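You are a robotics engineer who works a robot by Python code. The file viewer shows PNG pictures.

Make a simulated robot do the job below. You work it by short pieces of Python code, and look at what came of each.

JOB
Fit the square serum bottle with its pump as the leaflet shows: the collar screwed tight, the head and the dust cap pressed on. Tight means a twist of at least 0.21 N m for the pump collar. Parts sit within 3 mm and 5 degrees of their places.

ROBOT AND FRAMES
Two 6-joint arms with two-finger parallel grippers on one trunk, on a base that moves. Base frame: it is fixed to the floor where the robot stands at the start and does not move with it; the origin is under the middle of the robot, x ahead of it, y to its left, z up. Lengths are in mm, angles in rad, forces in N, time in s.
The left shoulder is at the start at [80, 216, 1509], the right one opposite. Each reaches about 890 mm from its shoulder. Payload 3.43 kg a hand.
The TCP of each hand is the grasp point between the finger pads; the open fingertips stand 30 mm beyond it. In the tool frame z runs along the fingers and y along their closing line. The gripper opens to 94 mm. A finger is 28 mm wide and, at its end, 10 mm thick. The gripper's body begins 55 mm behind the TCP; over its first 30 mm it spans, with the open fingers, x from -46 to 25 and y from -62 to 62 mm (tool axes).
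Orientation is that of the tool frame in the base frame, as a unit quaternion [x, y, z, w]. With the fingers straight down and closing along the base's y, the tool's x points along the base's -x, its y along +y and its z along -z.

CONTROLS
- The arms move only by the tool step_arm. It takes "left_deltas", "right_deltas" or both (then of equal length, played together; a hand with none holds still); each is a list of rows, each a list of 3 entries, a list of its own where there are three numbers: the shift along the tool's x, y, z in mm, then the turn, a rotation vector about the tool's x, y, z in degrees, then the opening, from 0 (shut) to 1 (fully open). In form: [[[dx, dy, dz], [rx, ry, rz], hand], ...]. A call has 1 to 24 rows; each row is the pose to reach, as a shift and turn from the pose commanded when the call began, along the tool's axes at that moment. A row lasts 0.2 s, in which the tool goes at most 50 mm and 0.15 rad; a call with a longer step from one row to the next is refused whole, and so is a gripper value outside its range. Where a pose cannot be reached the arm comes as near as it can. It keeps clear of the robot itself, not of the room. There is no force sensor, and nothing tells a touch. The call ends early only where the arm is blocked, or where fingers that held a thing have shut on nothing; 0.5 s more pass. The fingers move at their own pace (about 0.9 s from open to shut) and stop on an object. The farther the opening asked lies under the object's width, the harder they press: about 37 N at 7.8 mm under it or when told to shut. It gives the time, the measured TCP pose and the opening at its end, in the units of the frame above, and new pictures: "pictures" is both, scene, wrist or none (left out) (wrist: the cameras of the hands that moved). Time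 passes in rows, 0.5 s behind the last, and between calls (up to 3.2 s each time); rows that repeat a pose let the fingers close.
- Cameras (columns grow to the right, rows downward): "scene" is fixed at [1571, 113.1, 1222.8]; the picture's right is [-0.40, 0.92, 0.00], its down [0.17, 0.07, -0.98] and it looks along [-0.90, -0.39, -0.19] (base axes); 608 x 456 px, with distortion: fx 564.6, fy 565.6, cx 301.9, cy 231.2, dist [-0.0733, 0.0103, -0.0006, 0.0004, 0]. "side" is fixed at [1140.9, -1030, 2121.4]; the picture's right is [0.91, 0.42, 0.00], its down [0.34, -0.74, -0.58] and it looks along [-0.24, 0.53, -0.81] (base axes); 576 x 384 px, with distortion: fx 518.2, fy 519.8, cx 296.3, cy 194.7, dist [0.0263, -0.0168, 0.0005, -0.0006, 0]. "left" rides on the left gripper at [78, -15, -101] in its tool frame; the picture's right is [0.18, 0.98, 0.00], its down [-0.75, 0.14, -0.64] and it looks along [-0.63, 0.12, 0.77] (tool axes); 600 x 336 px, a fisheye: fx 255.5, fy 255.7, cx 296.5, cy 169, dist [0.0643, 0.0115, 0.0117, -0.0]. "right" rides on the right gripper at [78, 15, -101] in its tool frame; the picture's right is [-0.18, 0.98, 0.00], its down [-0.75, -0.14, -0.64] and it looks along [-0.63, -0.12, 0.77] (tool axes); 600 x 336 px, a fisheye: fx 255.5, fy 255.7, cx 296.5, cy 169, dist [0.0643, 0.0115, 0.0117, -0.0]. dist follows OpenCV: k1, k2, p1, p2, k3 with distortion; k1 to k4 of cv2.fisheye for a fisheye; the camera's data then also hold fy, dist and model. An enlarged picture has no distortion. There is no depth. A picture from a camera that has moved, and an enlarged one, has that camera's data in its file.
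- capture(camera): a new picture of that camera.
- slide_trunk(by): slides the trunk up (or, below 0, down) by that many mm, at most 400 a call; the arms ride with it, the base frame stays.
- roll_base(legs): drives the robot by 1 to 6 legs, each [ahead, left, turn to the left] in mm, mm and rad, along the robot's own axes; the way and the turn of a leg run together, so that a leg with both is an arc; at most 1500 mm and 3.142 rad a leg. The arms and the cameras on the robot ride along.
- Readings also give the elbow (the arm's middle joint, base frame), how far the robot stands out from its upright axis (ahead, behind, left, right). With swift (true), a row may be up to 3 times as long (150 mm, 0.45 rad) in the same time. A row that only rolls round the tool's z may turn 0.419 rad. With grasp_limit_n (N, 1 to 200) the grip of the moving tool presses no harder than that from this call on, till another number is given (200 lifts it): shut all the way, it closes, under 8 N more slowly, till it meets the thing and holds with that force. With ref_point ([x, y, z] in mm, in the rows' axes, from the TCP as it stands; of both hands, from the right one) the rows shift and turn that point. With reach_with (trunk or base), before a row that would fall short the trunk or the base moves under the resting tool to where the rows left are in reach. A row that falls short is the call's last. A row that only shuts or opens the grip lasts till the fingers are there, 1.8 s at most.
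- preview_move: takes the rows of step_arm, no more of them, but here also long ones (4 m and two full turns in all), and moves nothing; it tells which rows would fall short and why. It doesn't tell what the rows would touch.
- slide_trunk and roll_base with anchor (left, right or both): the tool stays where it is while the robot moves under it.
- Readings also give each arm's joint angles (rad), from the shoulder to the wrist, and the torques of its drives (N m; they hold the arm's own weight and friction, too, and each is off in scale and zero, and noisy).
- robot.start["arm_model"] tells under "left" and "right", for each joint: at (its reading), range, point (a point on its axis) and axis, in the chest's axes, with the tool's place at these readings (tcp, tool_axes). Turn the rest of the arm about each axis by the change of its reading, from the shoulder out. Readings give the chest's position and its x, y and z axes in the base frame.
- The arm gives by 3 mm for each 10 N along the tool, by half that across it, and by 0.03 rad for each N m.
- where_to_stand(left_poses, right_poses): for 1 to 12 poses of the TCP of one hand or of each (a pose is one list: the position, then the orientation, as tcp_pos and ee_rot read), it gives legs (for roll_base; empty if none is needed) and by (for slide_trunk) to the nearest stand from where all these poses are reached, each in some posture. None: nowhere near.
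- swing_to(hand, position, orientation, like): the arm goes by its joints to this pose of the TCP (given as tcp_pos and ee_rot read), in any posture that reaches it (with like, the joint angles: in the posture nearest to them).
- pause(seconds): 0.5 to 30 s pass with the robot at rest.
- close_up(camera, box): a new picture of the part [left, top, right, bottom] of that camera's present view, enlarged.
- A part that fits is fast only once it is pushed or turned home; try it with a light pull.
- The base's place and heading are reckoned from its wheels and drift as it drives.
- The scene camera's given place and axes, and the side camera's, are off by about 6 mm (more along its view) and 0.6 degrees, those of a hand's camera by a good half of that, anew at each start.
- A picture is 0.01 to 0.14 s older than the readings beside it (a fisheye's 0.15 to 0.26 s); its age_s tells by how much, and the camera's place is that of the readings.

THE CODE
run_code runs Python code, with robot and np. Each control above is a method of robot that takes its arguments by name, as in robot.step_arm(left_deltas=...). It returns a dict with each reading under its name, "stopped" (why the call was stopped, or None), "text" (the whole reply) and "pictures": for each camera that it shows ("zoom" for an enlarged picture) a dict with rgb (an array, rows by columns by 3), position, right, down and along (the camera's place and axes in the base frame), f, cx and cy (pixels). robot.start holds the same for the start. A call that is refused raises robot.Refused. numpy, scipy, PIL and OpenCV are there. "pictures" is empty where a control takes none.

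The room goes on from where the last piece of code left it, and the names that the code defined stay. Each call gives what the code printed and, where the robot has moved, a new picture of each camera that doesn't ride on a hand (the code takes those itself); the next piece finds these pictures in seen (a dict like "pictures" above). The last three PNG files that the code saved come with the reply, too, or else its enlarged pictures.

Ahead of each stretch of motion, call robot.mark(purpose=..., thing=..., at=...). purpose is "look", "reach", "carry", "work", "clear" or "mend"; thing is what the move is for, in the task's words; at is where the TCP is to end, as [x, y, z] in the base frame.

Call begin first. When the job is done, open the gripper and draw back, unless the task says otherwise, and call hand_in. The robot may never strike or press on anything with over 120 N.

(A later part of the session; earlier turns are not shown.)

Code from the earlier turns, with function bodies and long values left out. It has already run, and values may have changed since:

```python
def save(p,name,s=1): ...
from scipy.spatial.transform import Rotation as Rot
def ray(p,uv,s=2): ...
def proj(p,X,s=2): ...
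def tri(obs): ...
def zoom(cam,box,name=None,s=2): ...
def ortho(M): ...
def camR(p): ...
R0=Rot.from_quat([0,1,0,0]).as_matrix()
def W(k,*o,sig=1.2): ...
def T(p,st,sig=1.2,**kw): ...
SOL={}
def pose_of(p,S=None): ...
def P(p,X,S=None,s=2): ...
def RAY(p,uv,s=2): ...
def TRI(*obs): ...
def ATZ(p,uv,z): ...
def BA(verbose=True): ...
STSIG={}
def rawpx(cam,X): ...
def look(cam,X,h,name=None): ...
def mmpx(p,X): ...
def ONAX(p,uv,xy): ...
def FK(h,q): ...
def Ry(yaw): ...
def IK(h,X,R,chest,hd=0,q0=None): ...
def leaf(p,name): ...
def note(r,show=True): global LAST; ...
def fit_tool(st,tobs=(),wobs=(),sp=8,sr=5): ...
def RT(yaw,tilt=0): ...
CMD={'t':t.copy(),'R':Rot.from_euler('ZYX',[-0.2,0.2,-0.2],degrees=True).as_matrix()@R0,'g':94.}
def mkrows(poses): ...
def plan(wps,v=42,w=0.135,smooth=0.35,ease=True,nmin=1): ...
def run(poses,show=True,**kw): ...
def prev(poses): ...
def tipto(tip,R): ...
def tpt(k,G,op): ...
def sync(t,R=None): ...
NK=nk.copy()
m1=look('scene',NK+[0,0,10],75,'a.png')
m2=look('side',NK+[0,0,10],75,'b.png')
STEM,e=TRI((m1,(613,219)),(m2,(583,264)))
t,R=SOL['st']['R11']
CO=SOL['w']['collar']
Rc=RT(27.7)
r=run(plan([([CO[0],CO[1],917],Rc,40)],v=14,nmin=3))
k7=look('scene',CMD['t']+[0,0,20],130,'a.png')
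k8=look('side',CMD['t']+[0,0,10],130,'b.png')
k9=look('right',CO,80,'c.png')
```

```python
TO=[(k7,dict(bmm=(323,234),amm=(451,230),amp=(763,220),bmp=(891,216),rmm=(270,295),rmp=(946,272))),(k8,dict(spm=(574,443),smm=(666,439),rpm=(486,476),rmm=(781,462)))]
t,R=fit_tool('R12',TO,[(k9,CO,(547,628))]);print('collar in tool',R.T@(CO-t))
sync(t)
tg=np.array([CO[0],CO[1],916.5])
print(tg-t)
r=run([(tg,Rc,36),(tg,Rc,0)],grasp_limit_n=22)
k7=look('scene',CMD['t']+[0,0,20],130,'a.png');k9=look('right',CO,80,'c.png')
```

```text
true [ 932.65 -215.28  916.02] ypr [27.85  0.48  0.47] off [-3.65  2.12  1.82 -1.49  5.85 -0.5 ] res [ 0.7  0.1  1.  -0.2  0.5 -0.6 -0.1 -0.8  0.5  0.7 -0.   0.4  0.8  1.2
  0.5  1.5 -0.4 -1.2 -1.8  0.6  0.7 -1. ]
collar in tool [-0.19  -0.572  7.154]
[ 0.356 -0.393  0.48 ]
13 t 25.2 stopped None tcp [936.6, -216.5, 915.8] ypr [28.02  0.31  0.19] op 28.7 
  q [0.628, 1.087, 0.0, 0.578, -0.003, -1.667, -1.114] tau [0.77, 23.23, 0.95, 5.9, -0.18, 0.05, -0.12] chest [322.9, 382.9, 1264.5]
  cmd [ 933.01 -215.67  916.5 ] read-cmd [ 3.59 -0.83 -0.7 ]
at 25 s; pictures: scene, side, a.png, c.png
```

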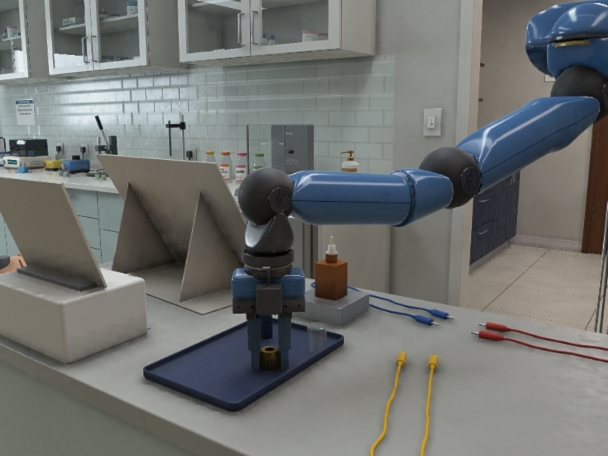

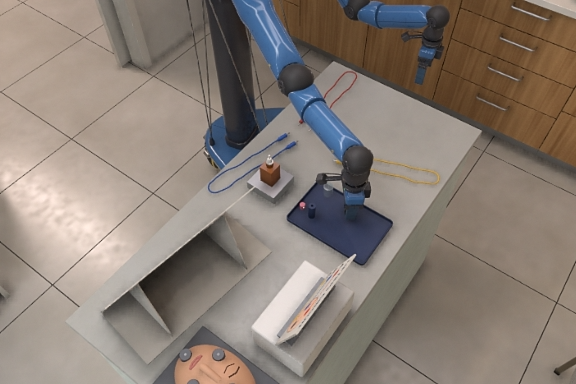

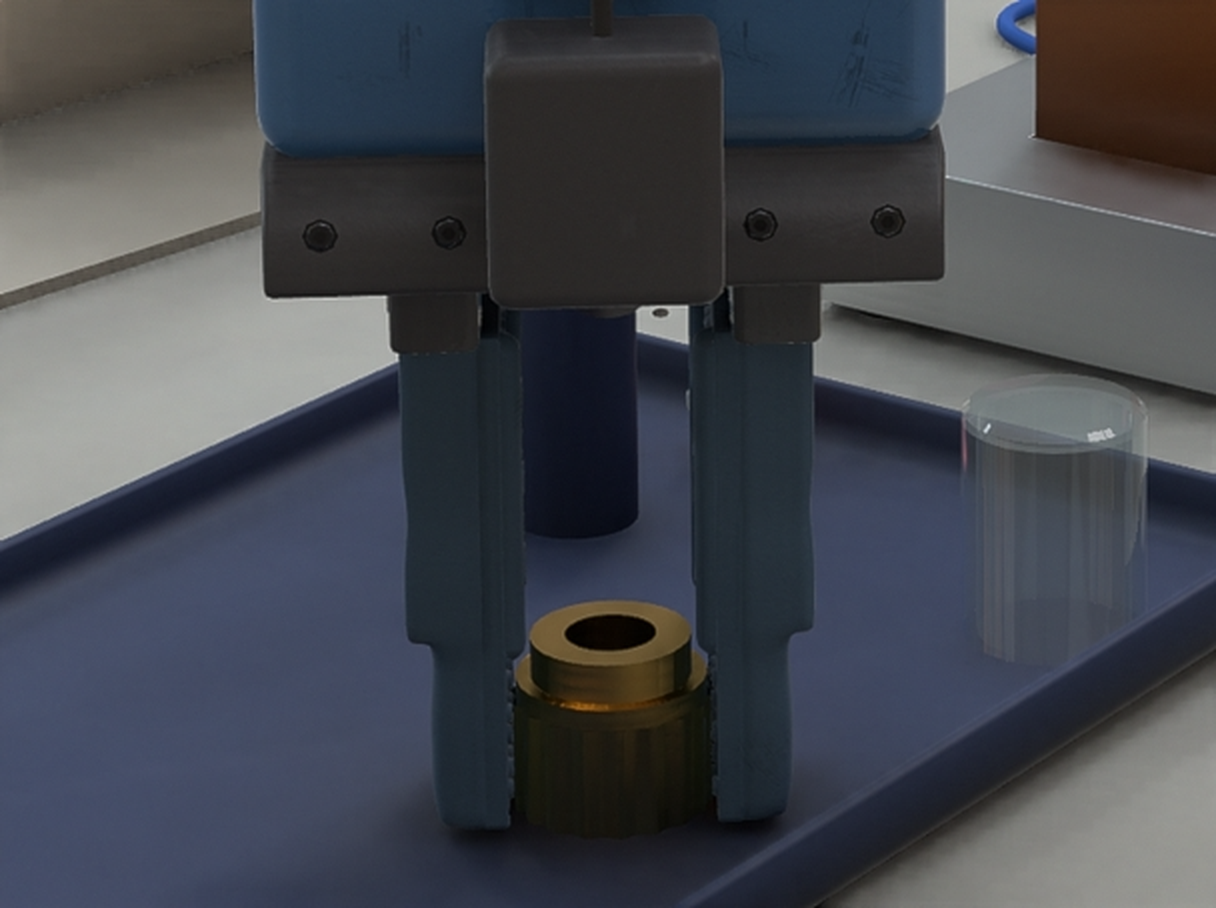

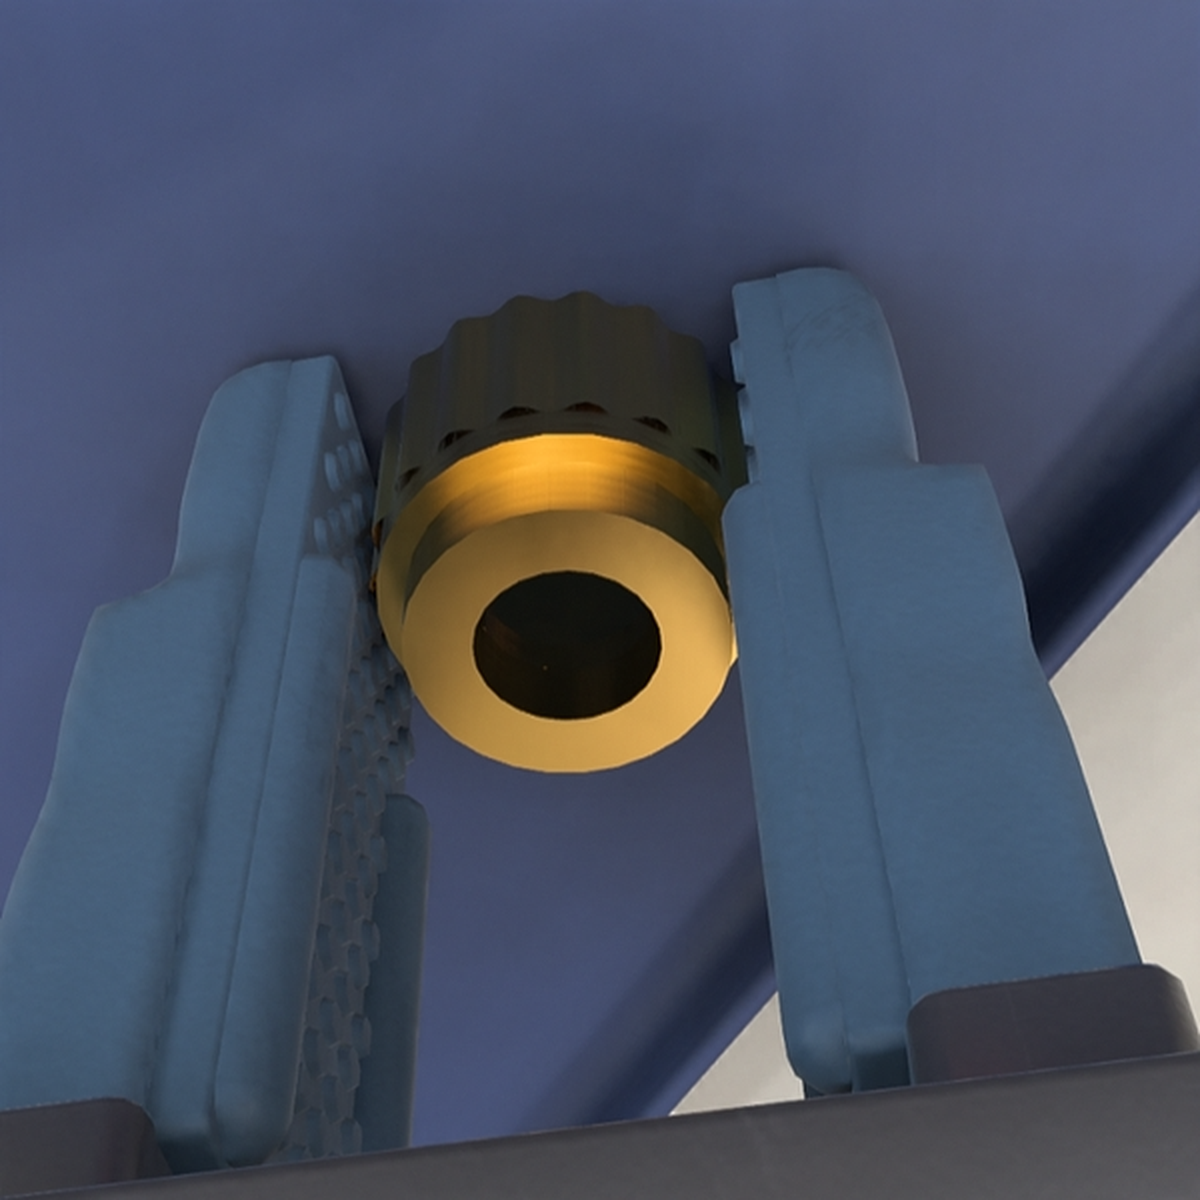

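```python
kc=k9;kc_uv=(567,645)
robot.mark(purpose='carry',thing='collar',at=[NK[0],NK[1],1008])
r=note(robot.slide_trunk(by=244));CMD['t']=CMD['t']+[0,0,243.3]
Rs=RT(108)
ps=plan([([715,-219.5,1066],RT(98),0),([STEM[0],STEM[1],1057],Rs,0)],v=42,w=0.145,smooth=.4)
prev(ps)
```

```text
14 t 28.8 stopped None tcp [935.4, -216.7, 1158.9] ypr [28.02  0.31  0.19] op 28.7 
  q [0.63, 1.082, 0.0, 0.59, -0.003, -1.674, -1.114] tau [0.63, 23.33, 0.78, 5.78, -0.26, -0.09, -0.06] chest [323.5, 384.1, 1508.1]
11 every row is in reach
at 29 s; pictures: scene, side
```

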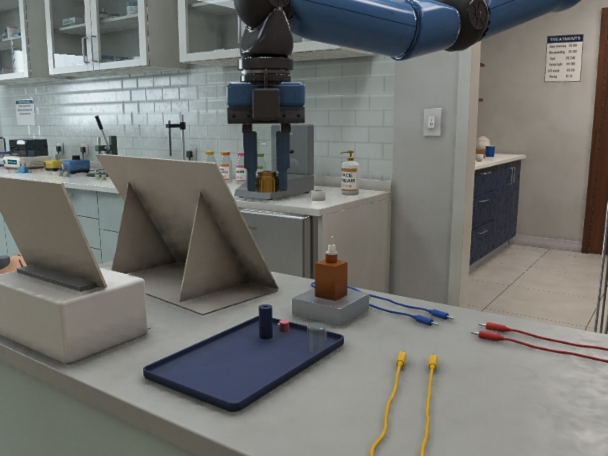

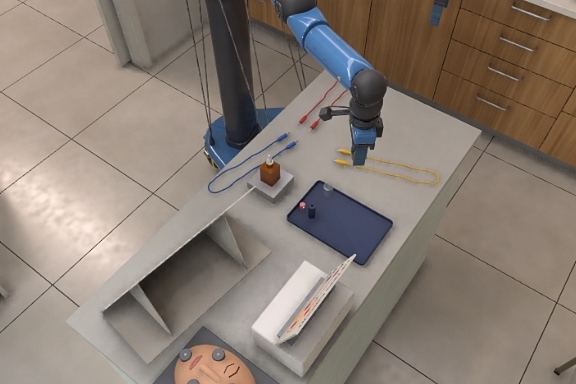

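```python
r=run(ps)
m1=look('scene',NK+[0,0,40],110,'a.png');m2=look('side',NK+[0,0,40],90,'b.png');m3=look('right',NK+[0,0,35],80,'c.png')
```

```text
15 t 31.4 stopped None tcp [687.4, -221.6, 1058.0] ypr [108.23  -0.19   0.13] op 28.7 
  q [0.944, 0.389, 0.0, 1.541, -0.003, -1.932, -2.833] tau [0.12, 15.26, 1.01, 5.57, -0.33, -0.01, 0.0] chest [323.3, 383.5, 1507.3]
  cmd [ 684.88 -219.74 1057.  ] read-cmd [ 2.52 -1.86  1.  ]
at 31 s; pictures: scene, side, a.png, b.png, c.png
```

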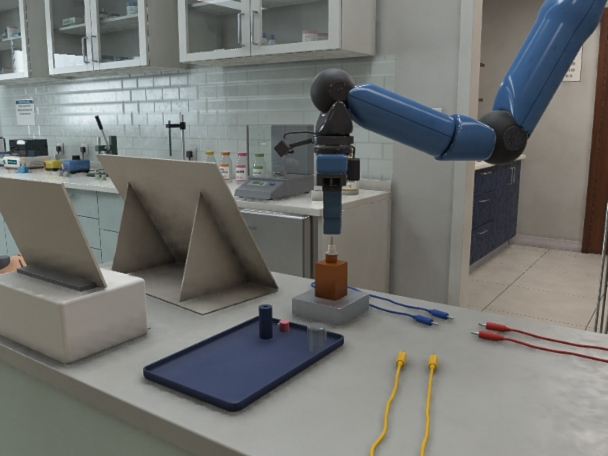

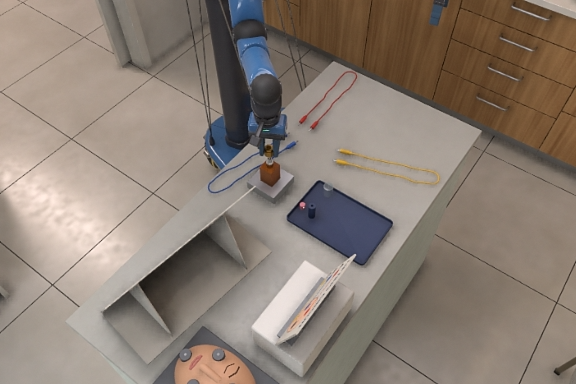

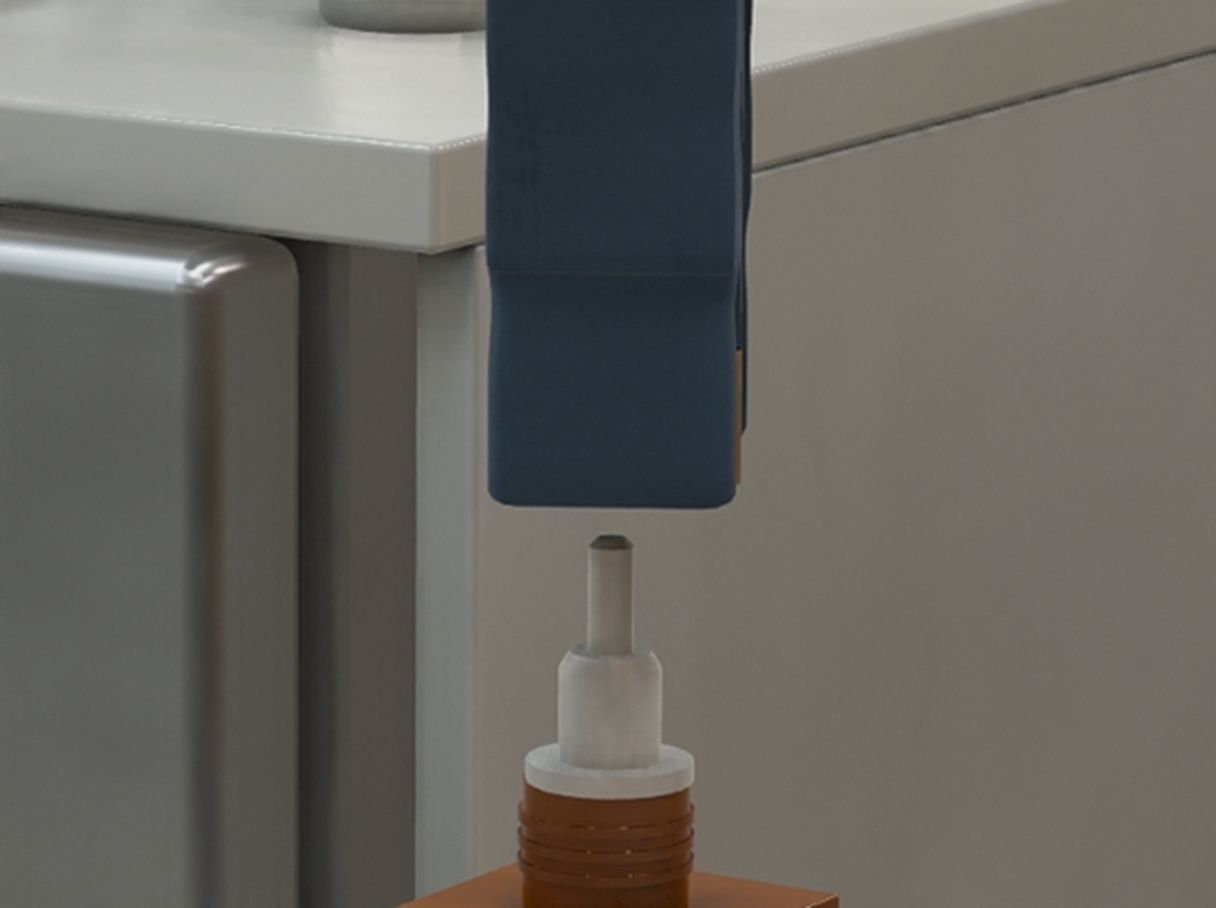

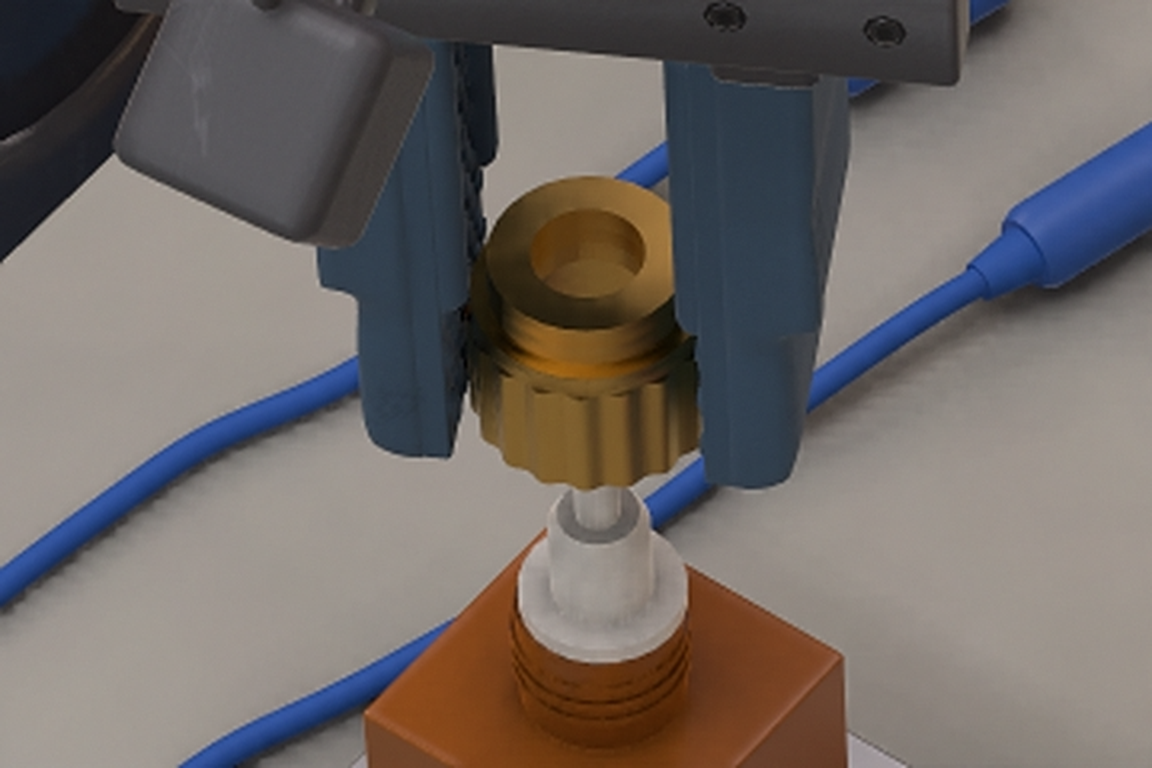

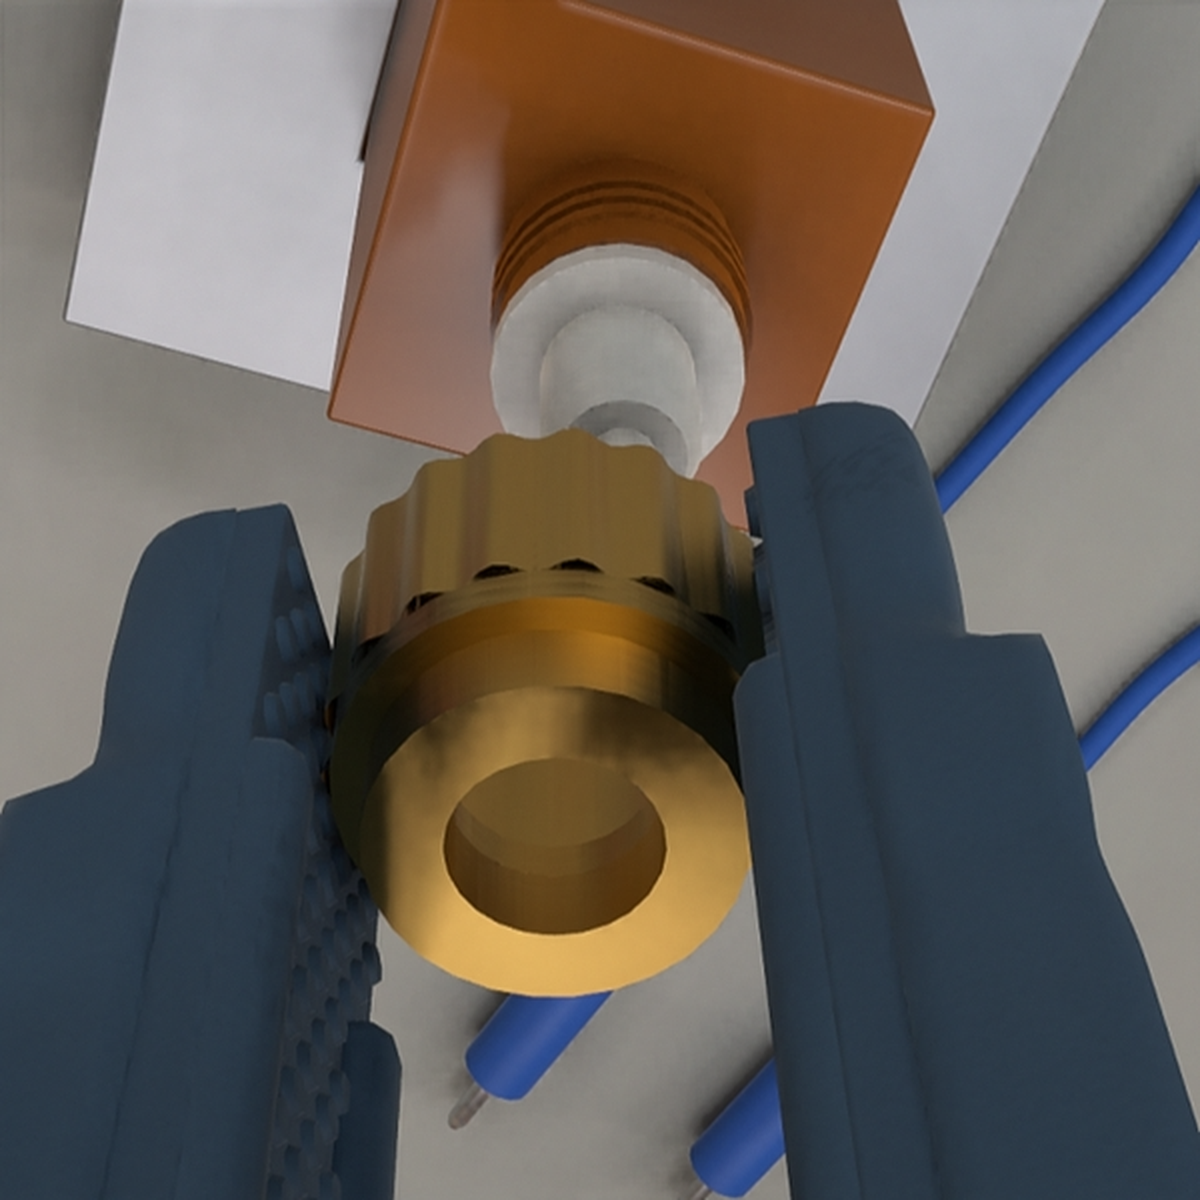

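```python
m4=look('scene',CMD['t']+[0,0,15],130,'a.png')
def intool(p,uv,z):
    c,R=SOL['cam']['right'];u=(uv[0]+.5)/2-.5;v=(uv[1]+.5)/2-.5
    d=R@np.array([(u-p['cx'])/p['f'],(v-p['cy'])/p['f'],1]);return c+d*(z-c[2])/d[2]
print(intool(kc,kc_uv,6.7),intool(m3,(555,846),6.7))
w=SOL['w']
t,R=fit_tool('R15',[(m2,dict(apm=(725,17),bpm=(885,31)))],[(m3,w['b_nr'],(934,112)),(m3,w['b_fl'],(328,417)),(m3,w['n_fl'],(66,319)),(m3,[STEM[0],STEM[1],991.0],(618,374))])
ct=intool(m3,(555,846),6.7);print(t+R@ct,ATZ(m2,(588,253),(t+R@ct)[2]),STEM,NK)
print(P(m1,t+R@np.array([0,-24.5,30])))
```

```text
[ 0.266 -0.046  6.7  ] [ 0.32  -0.146  6.7  ]
true [ 687.56 -217.83 1056.57] ypr [106.67   0.17  -1.45] off [  0.16   3.77  -1.43   2.4  -28.29 -27.34] res [ 2.1 -0.1  1.4  0.3 -0.7  2.3 -1.8 -0.2  3.7 -2.8 -3.6  0.4]
[ 687.96  -218.065 1049.878] [ 684.87 -218.41 1049.88] [ 684.88 -219.74 1018.39] [ 684.45 -220.31  988.66]
[601.685 514.817]
at 31 s; pictures: a.png
```

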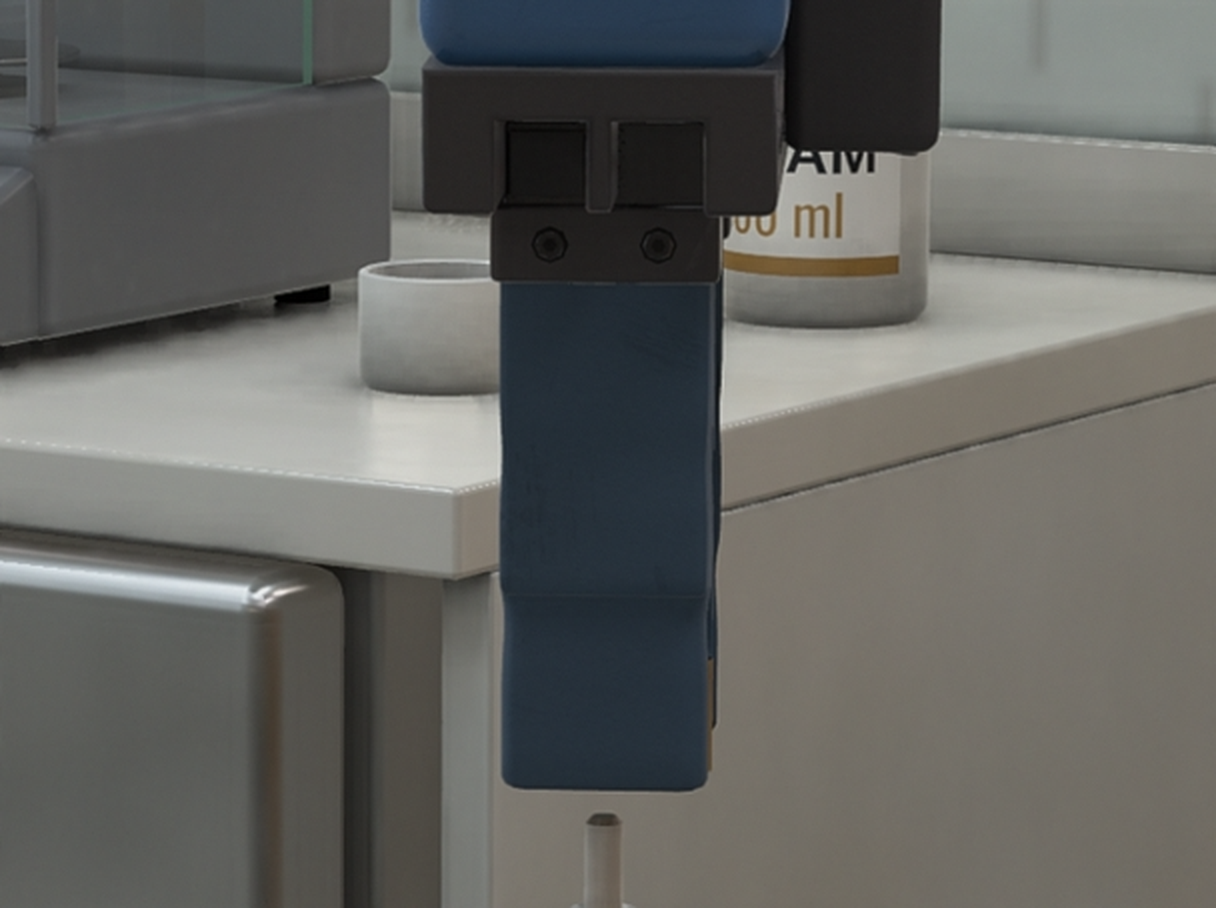

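```python
TO=[(m2,dict(apm=(725,17),bpm=(885,31),fpp=(451,457),fpm=(704,483))),(m4,dict(spm=(549,244),smm=(658,245),rpm=(424,211),rmm=(776,215)))]
t,R=fit_tool('R15',TO)
print(t+R@ct,ATZ(m2,(588,253),(t+R@ct)[2]))
for k in('b_nr','b_fl','n_fl'): print(k,P(m3,w[k]))
print(P(m3,[STEM[0],STEM[1],991.0]),P(m3,w['bl2']))
print({k:v for k,v in m3.items() if k!='rgb'},pose_of(m3))
```

```text
true [ 684.92 -218.85 1057.39] ypr [108.33  -0.2    0.14] off [-2.48  2.75 -0.61  0.17  0.19  1.72] res [ 0.1 -0.7 -0.1 -0.6 -0.7  0.4  0.5 -0.3  0.3  0.8 -0.3  0.5  0.1  0.6
 -1.3 -0.9]
[ 685.132 -219.091 1050.69 ] [ 685.21 -219.03 1050.69]
b_nr [870.699 126.433]
b_fl [262.877 414.9  ]
n_fl [  2.894 306.903]
[552.883 377.651] [ 382.106 1126.907]
{'position': array([ 698.3, -298.9, 1159. ]), 'right': array([-0.991, -0.134,  0.004]), 'down': array([-0.1  ,  0.76 ,  0.642]), 'along': array([-0.089,  0.636, -0.766]), 'f': 1164.3, 'cx': 262.5, 'cy': 469.1, 'age_s': 0.224, 'cam': 'right', 'st': 'R15'} (array([ 697.453, -304.604, 1161.216]), array([[-0.992, -0.095, -0.079],
       [-0.124,  0.757,  0.642],
       [-0.001,  0.647, -0.763]]))
at 31 s; pictures: none, as the robot has not moved
```

```python
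m1=look('scene',NK+[0,0,40],110,'a.png');m2=look('side',NK+[0,0,40],90,'b.png');m3=look('right',NK+[0,0,35],80,'c.png')
for k in('b_nr','b_fl','n_fl'): print(k,P(m3,w[k]))
r=robot.capture(camera='scene');print(r.keys(),r['text'])
print(m3['position'],m3['age_s'])
```

```text
b_nr [895.118 168.637]
b_fl [297.475 452.272]
n_fl [ 41.847 346.085]
dict_keys(['stopped', 'text', 'taken', 'pictures']) taken
[ 698.3 -298.9 1159. ] 0.224
at 31 s; pictures: a.png, b.png, c.png
```

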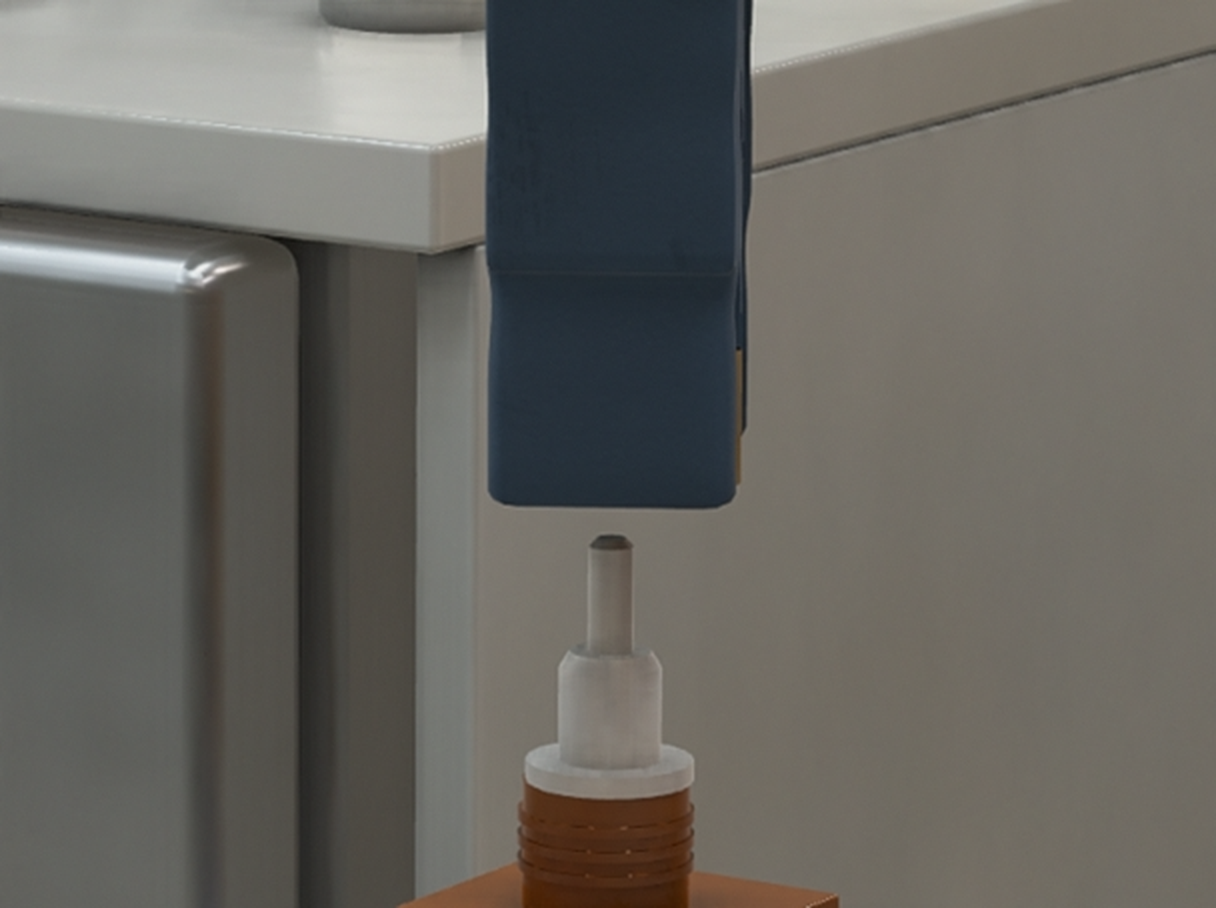

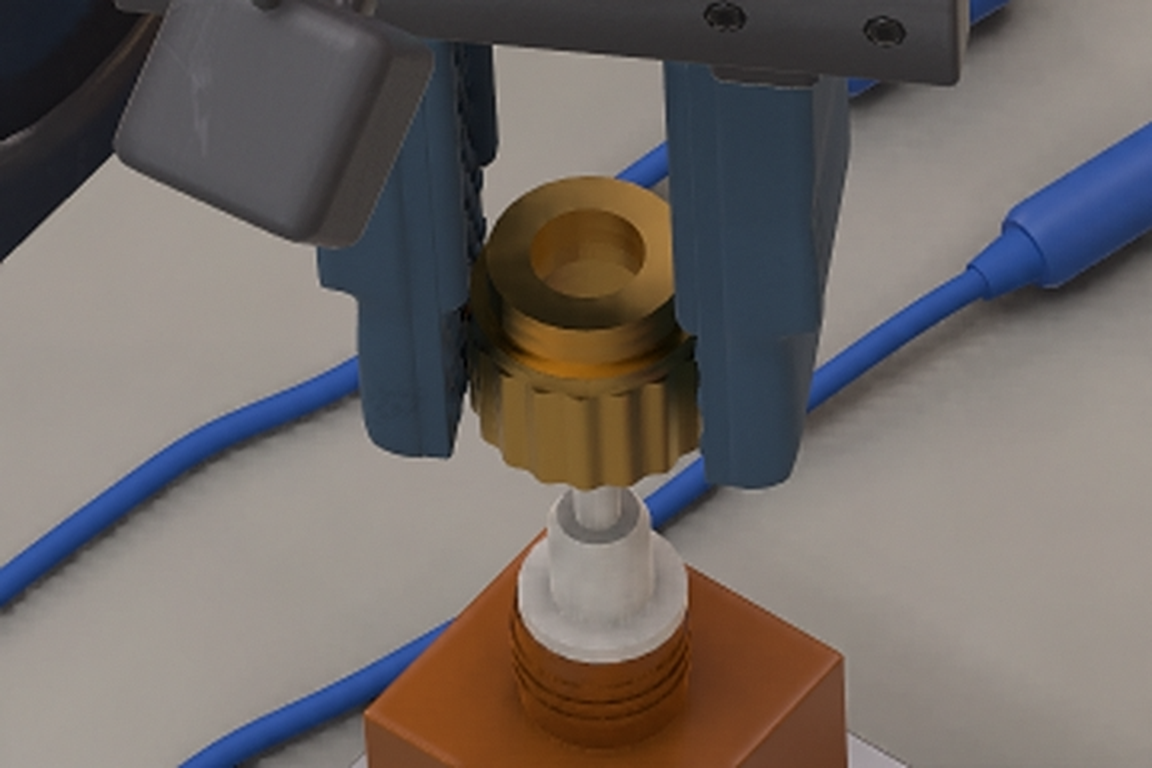

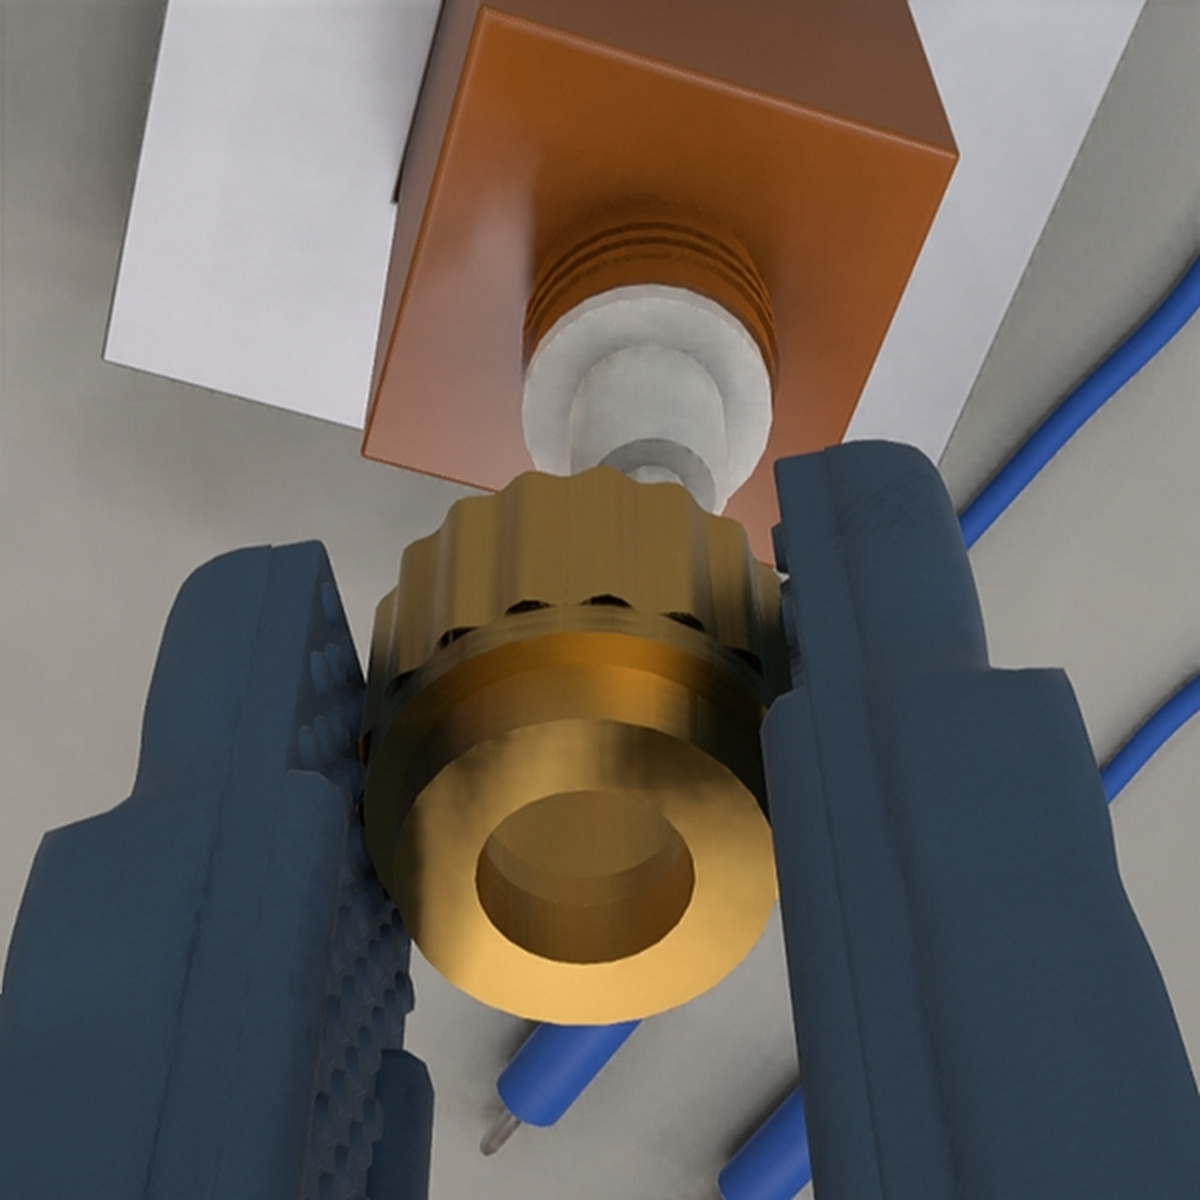

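```python
sync(t)
t0=CMD['t']+[-0.5,-1.05,0]
r=run([(t0+[0,0,-z],Rs,0) for z in (8,20,29,31.5)])
m1=look('scene',CMD['t']+[0,0,10],130,'a.png');m2=look('side',NK+[0,0,22],90,'b.png');m3=look('right',NK+[0,0,15],80,'c.png')
```

```text
16 t 32.7 stopped None tcp [687.1, -223.3, 1025.9] ypr [108.14  -0.12   0.23] op 28.7 
  q [0.946, 0.374, 0.0, 1.463, -0.003, -1.84, -2.833] tau [0.54, 15.03, 0.59, 6.04, -0.23, 0.12, -0.05] chest [323.4, 383.4, 1507.2]
  cmd [ 684.42 -219.9  1025.89] read-cmd [ 2.68 -3.4   0.01]
at 33 s; pictures: scene, side, a.png, b.png, c.png
```

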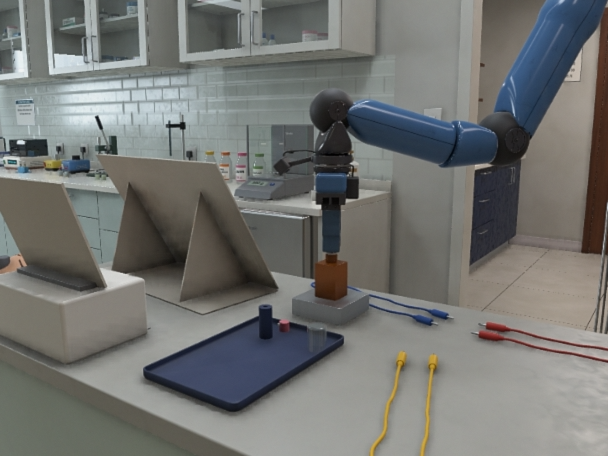

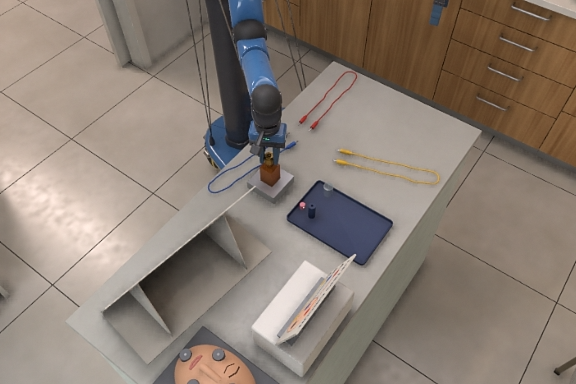

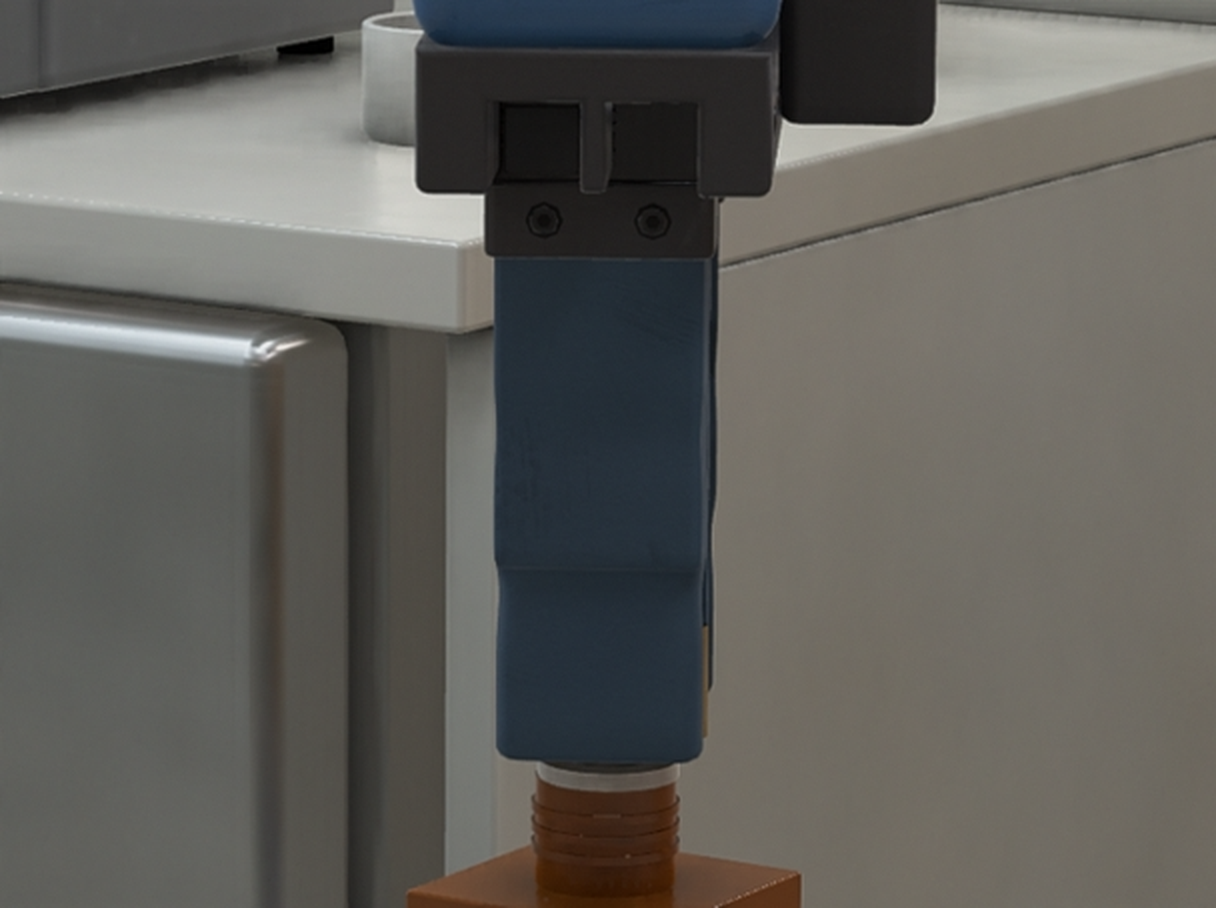

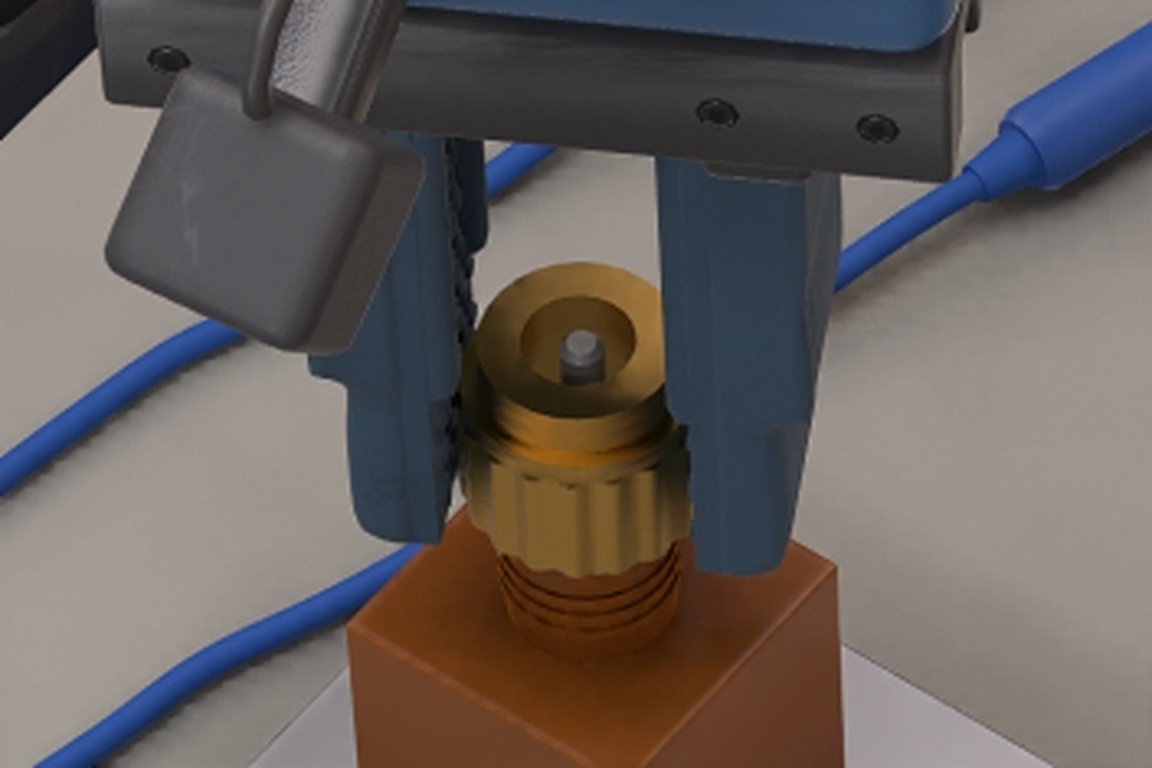

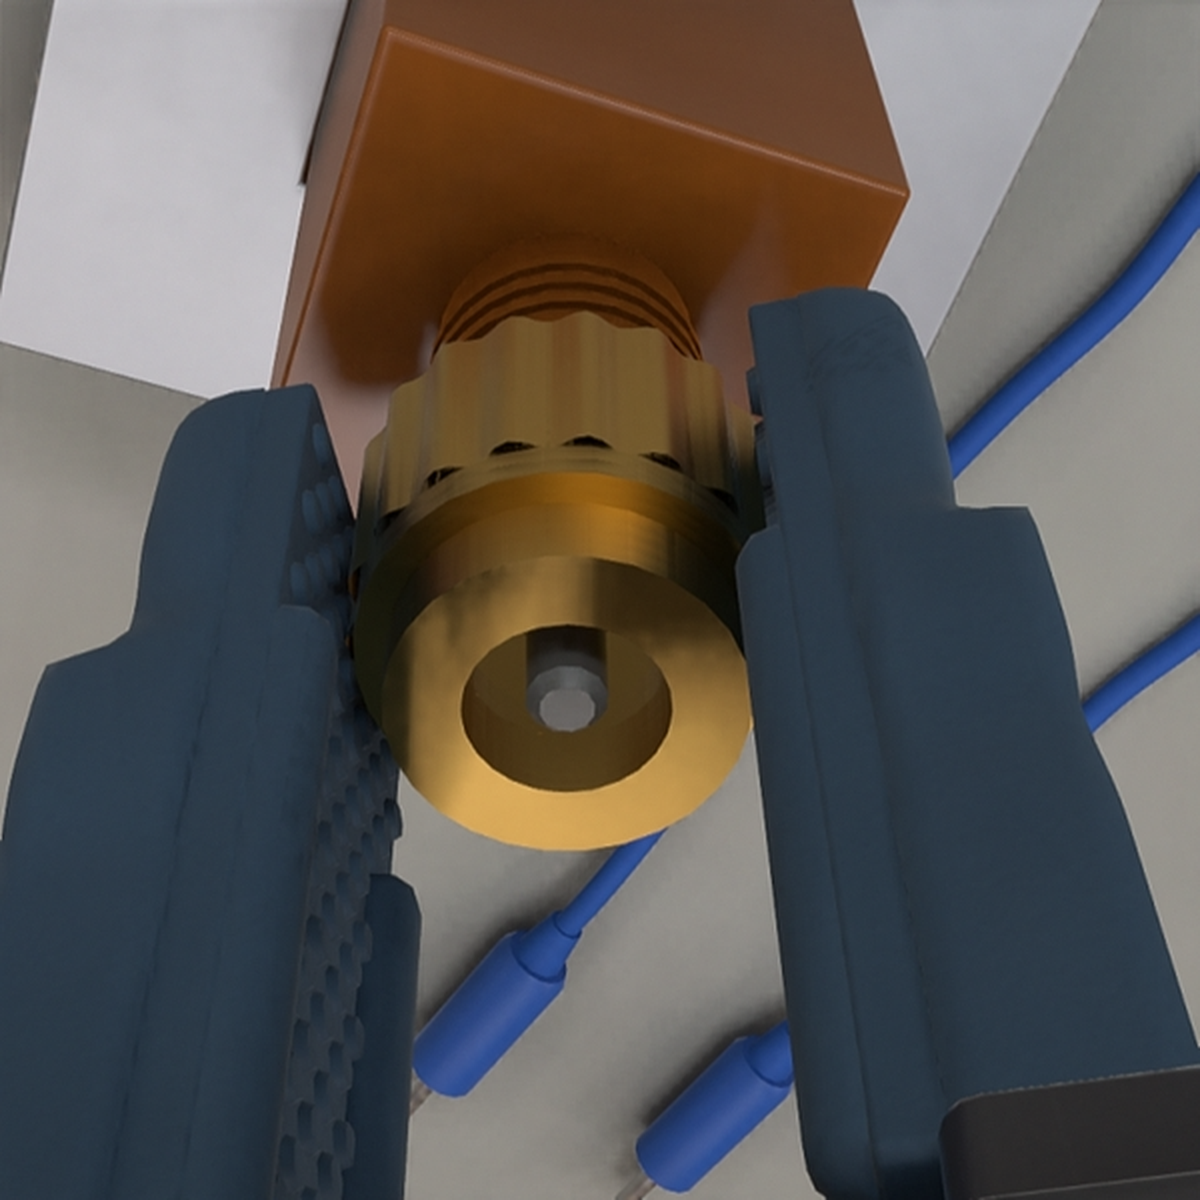

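```python
TO=[(m2,dict(apm=(717,113),bpm=(878,129),bpp=(168,59))),(m1,dict(spm=(543,220),smm=(652,221),rpm=(417,191),rmm=(770,195)))]
t,R=fit_tool('R16',TO);print(t+R@ct,ATZ(m2,(579,340),(t+R@ct)[2]))
sync(t)
t0=CMD['t']+np.r_[np.array([684.6,-220.1])-(t+R@ct)[:2],0];print(t0)
r=run([(t0+[0,0,-z],Rs,0) for z in (4,9,13,16,17.5)])
m1=look('scene',CMD['t']+[0,0,10],130,'a.png');m2=look('side',NK+[0,0,10],90,'b.png');m3=look('right',NK+[0,0,5],80,'c.png')
```

```text
true [ 684.51 -220.33 1026.37] ypr [108.09  -0.17   0.45] off [-2.59  2.97  0.47 -0.34  3.98 -0.88] res [ 0.1 -0.4 -0.4 -0.8  0.4  0.5  0.4  0.3  0.   0.3  0.2  0.3 -1.3 -0.2]
[ 684.691 -220.588 1019.663] [ 685.05 -220.53 1019.66]
[ 684.418 -219.844 1026.365]
17 t 33.9 stopped None tcp [686.7, -222.0, 1014.0] ypr [108.23   0.07   0.09] op 28.7 
  q [0.946, 0.37, 0.0, 1.426, -0.003, -1.798, -2.833] tau [-0.12, 10.31, 0.67, 2.34, -0.1, 0.29, -0.05] chest [322.0, 385.9, 1507.5]
  cmd [ 684.42 -219.84 1008.87] read-cmd [ 2.28 -2.16  5.13]
at 34 s; pictures: scene, side, a.png, b.png, c.png
```

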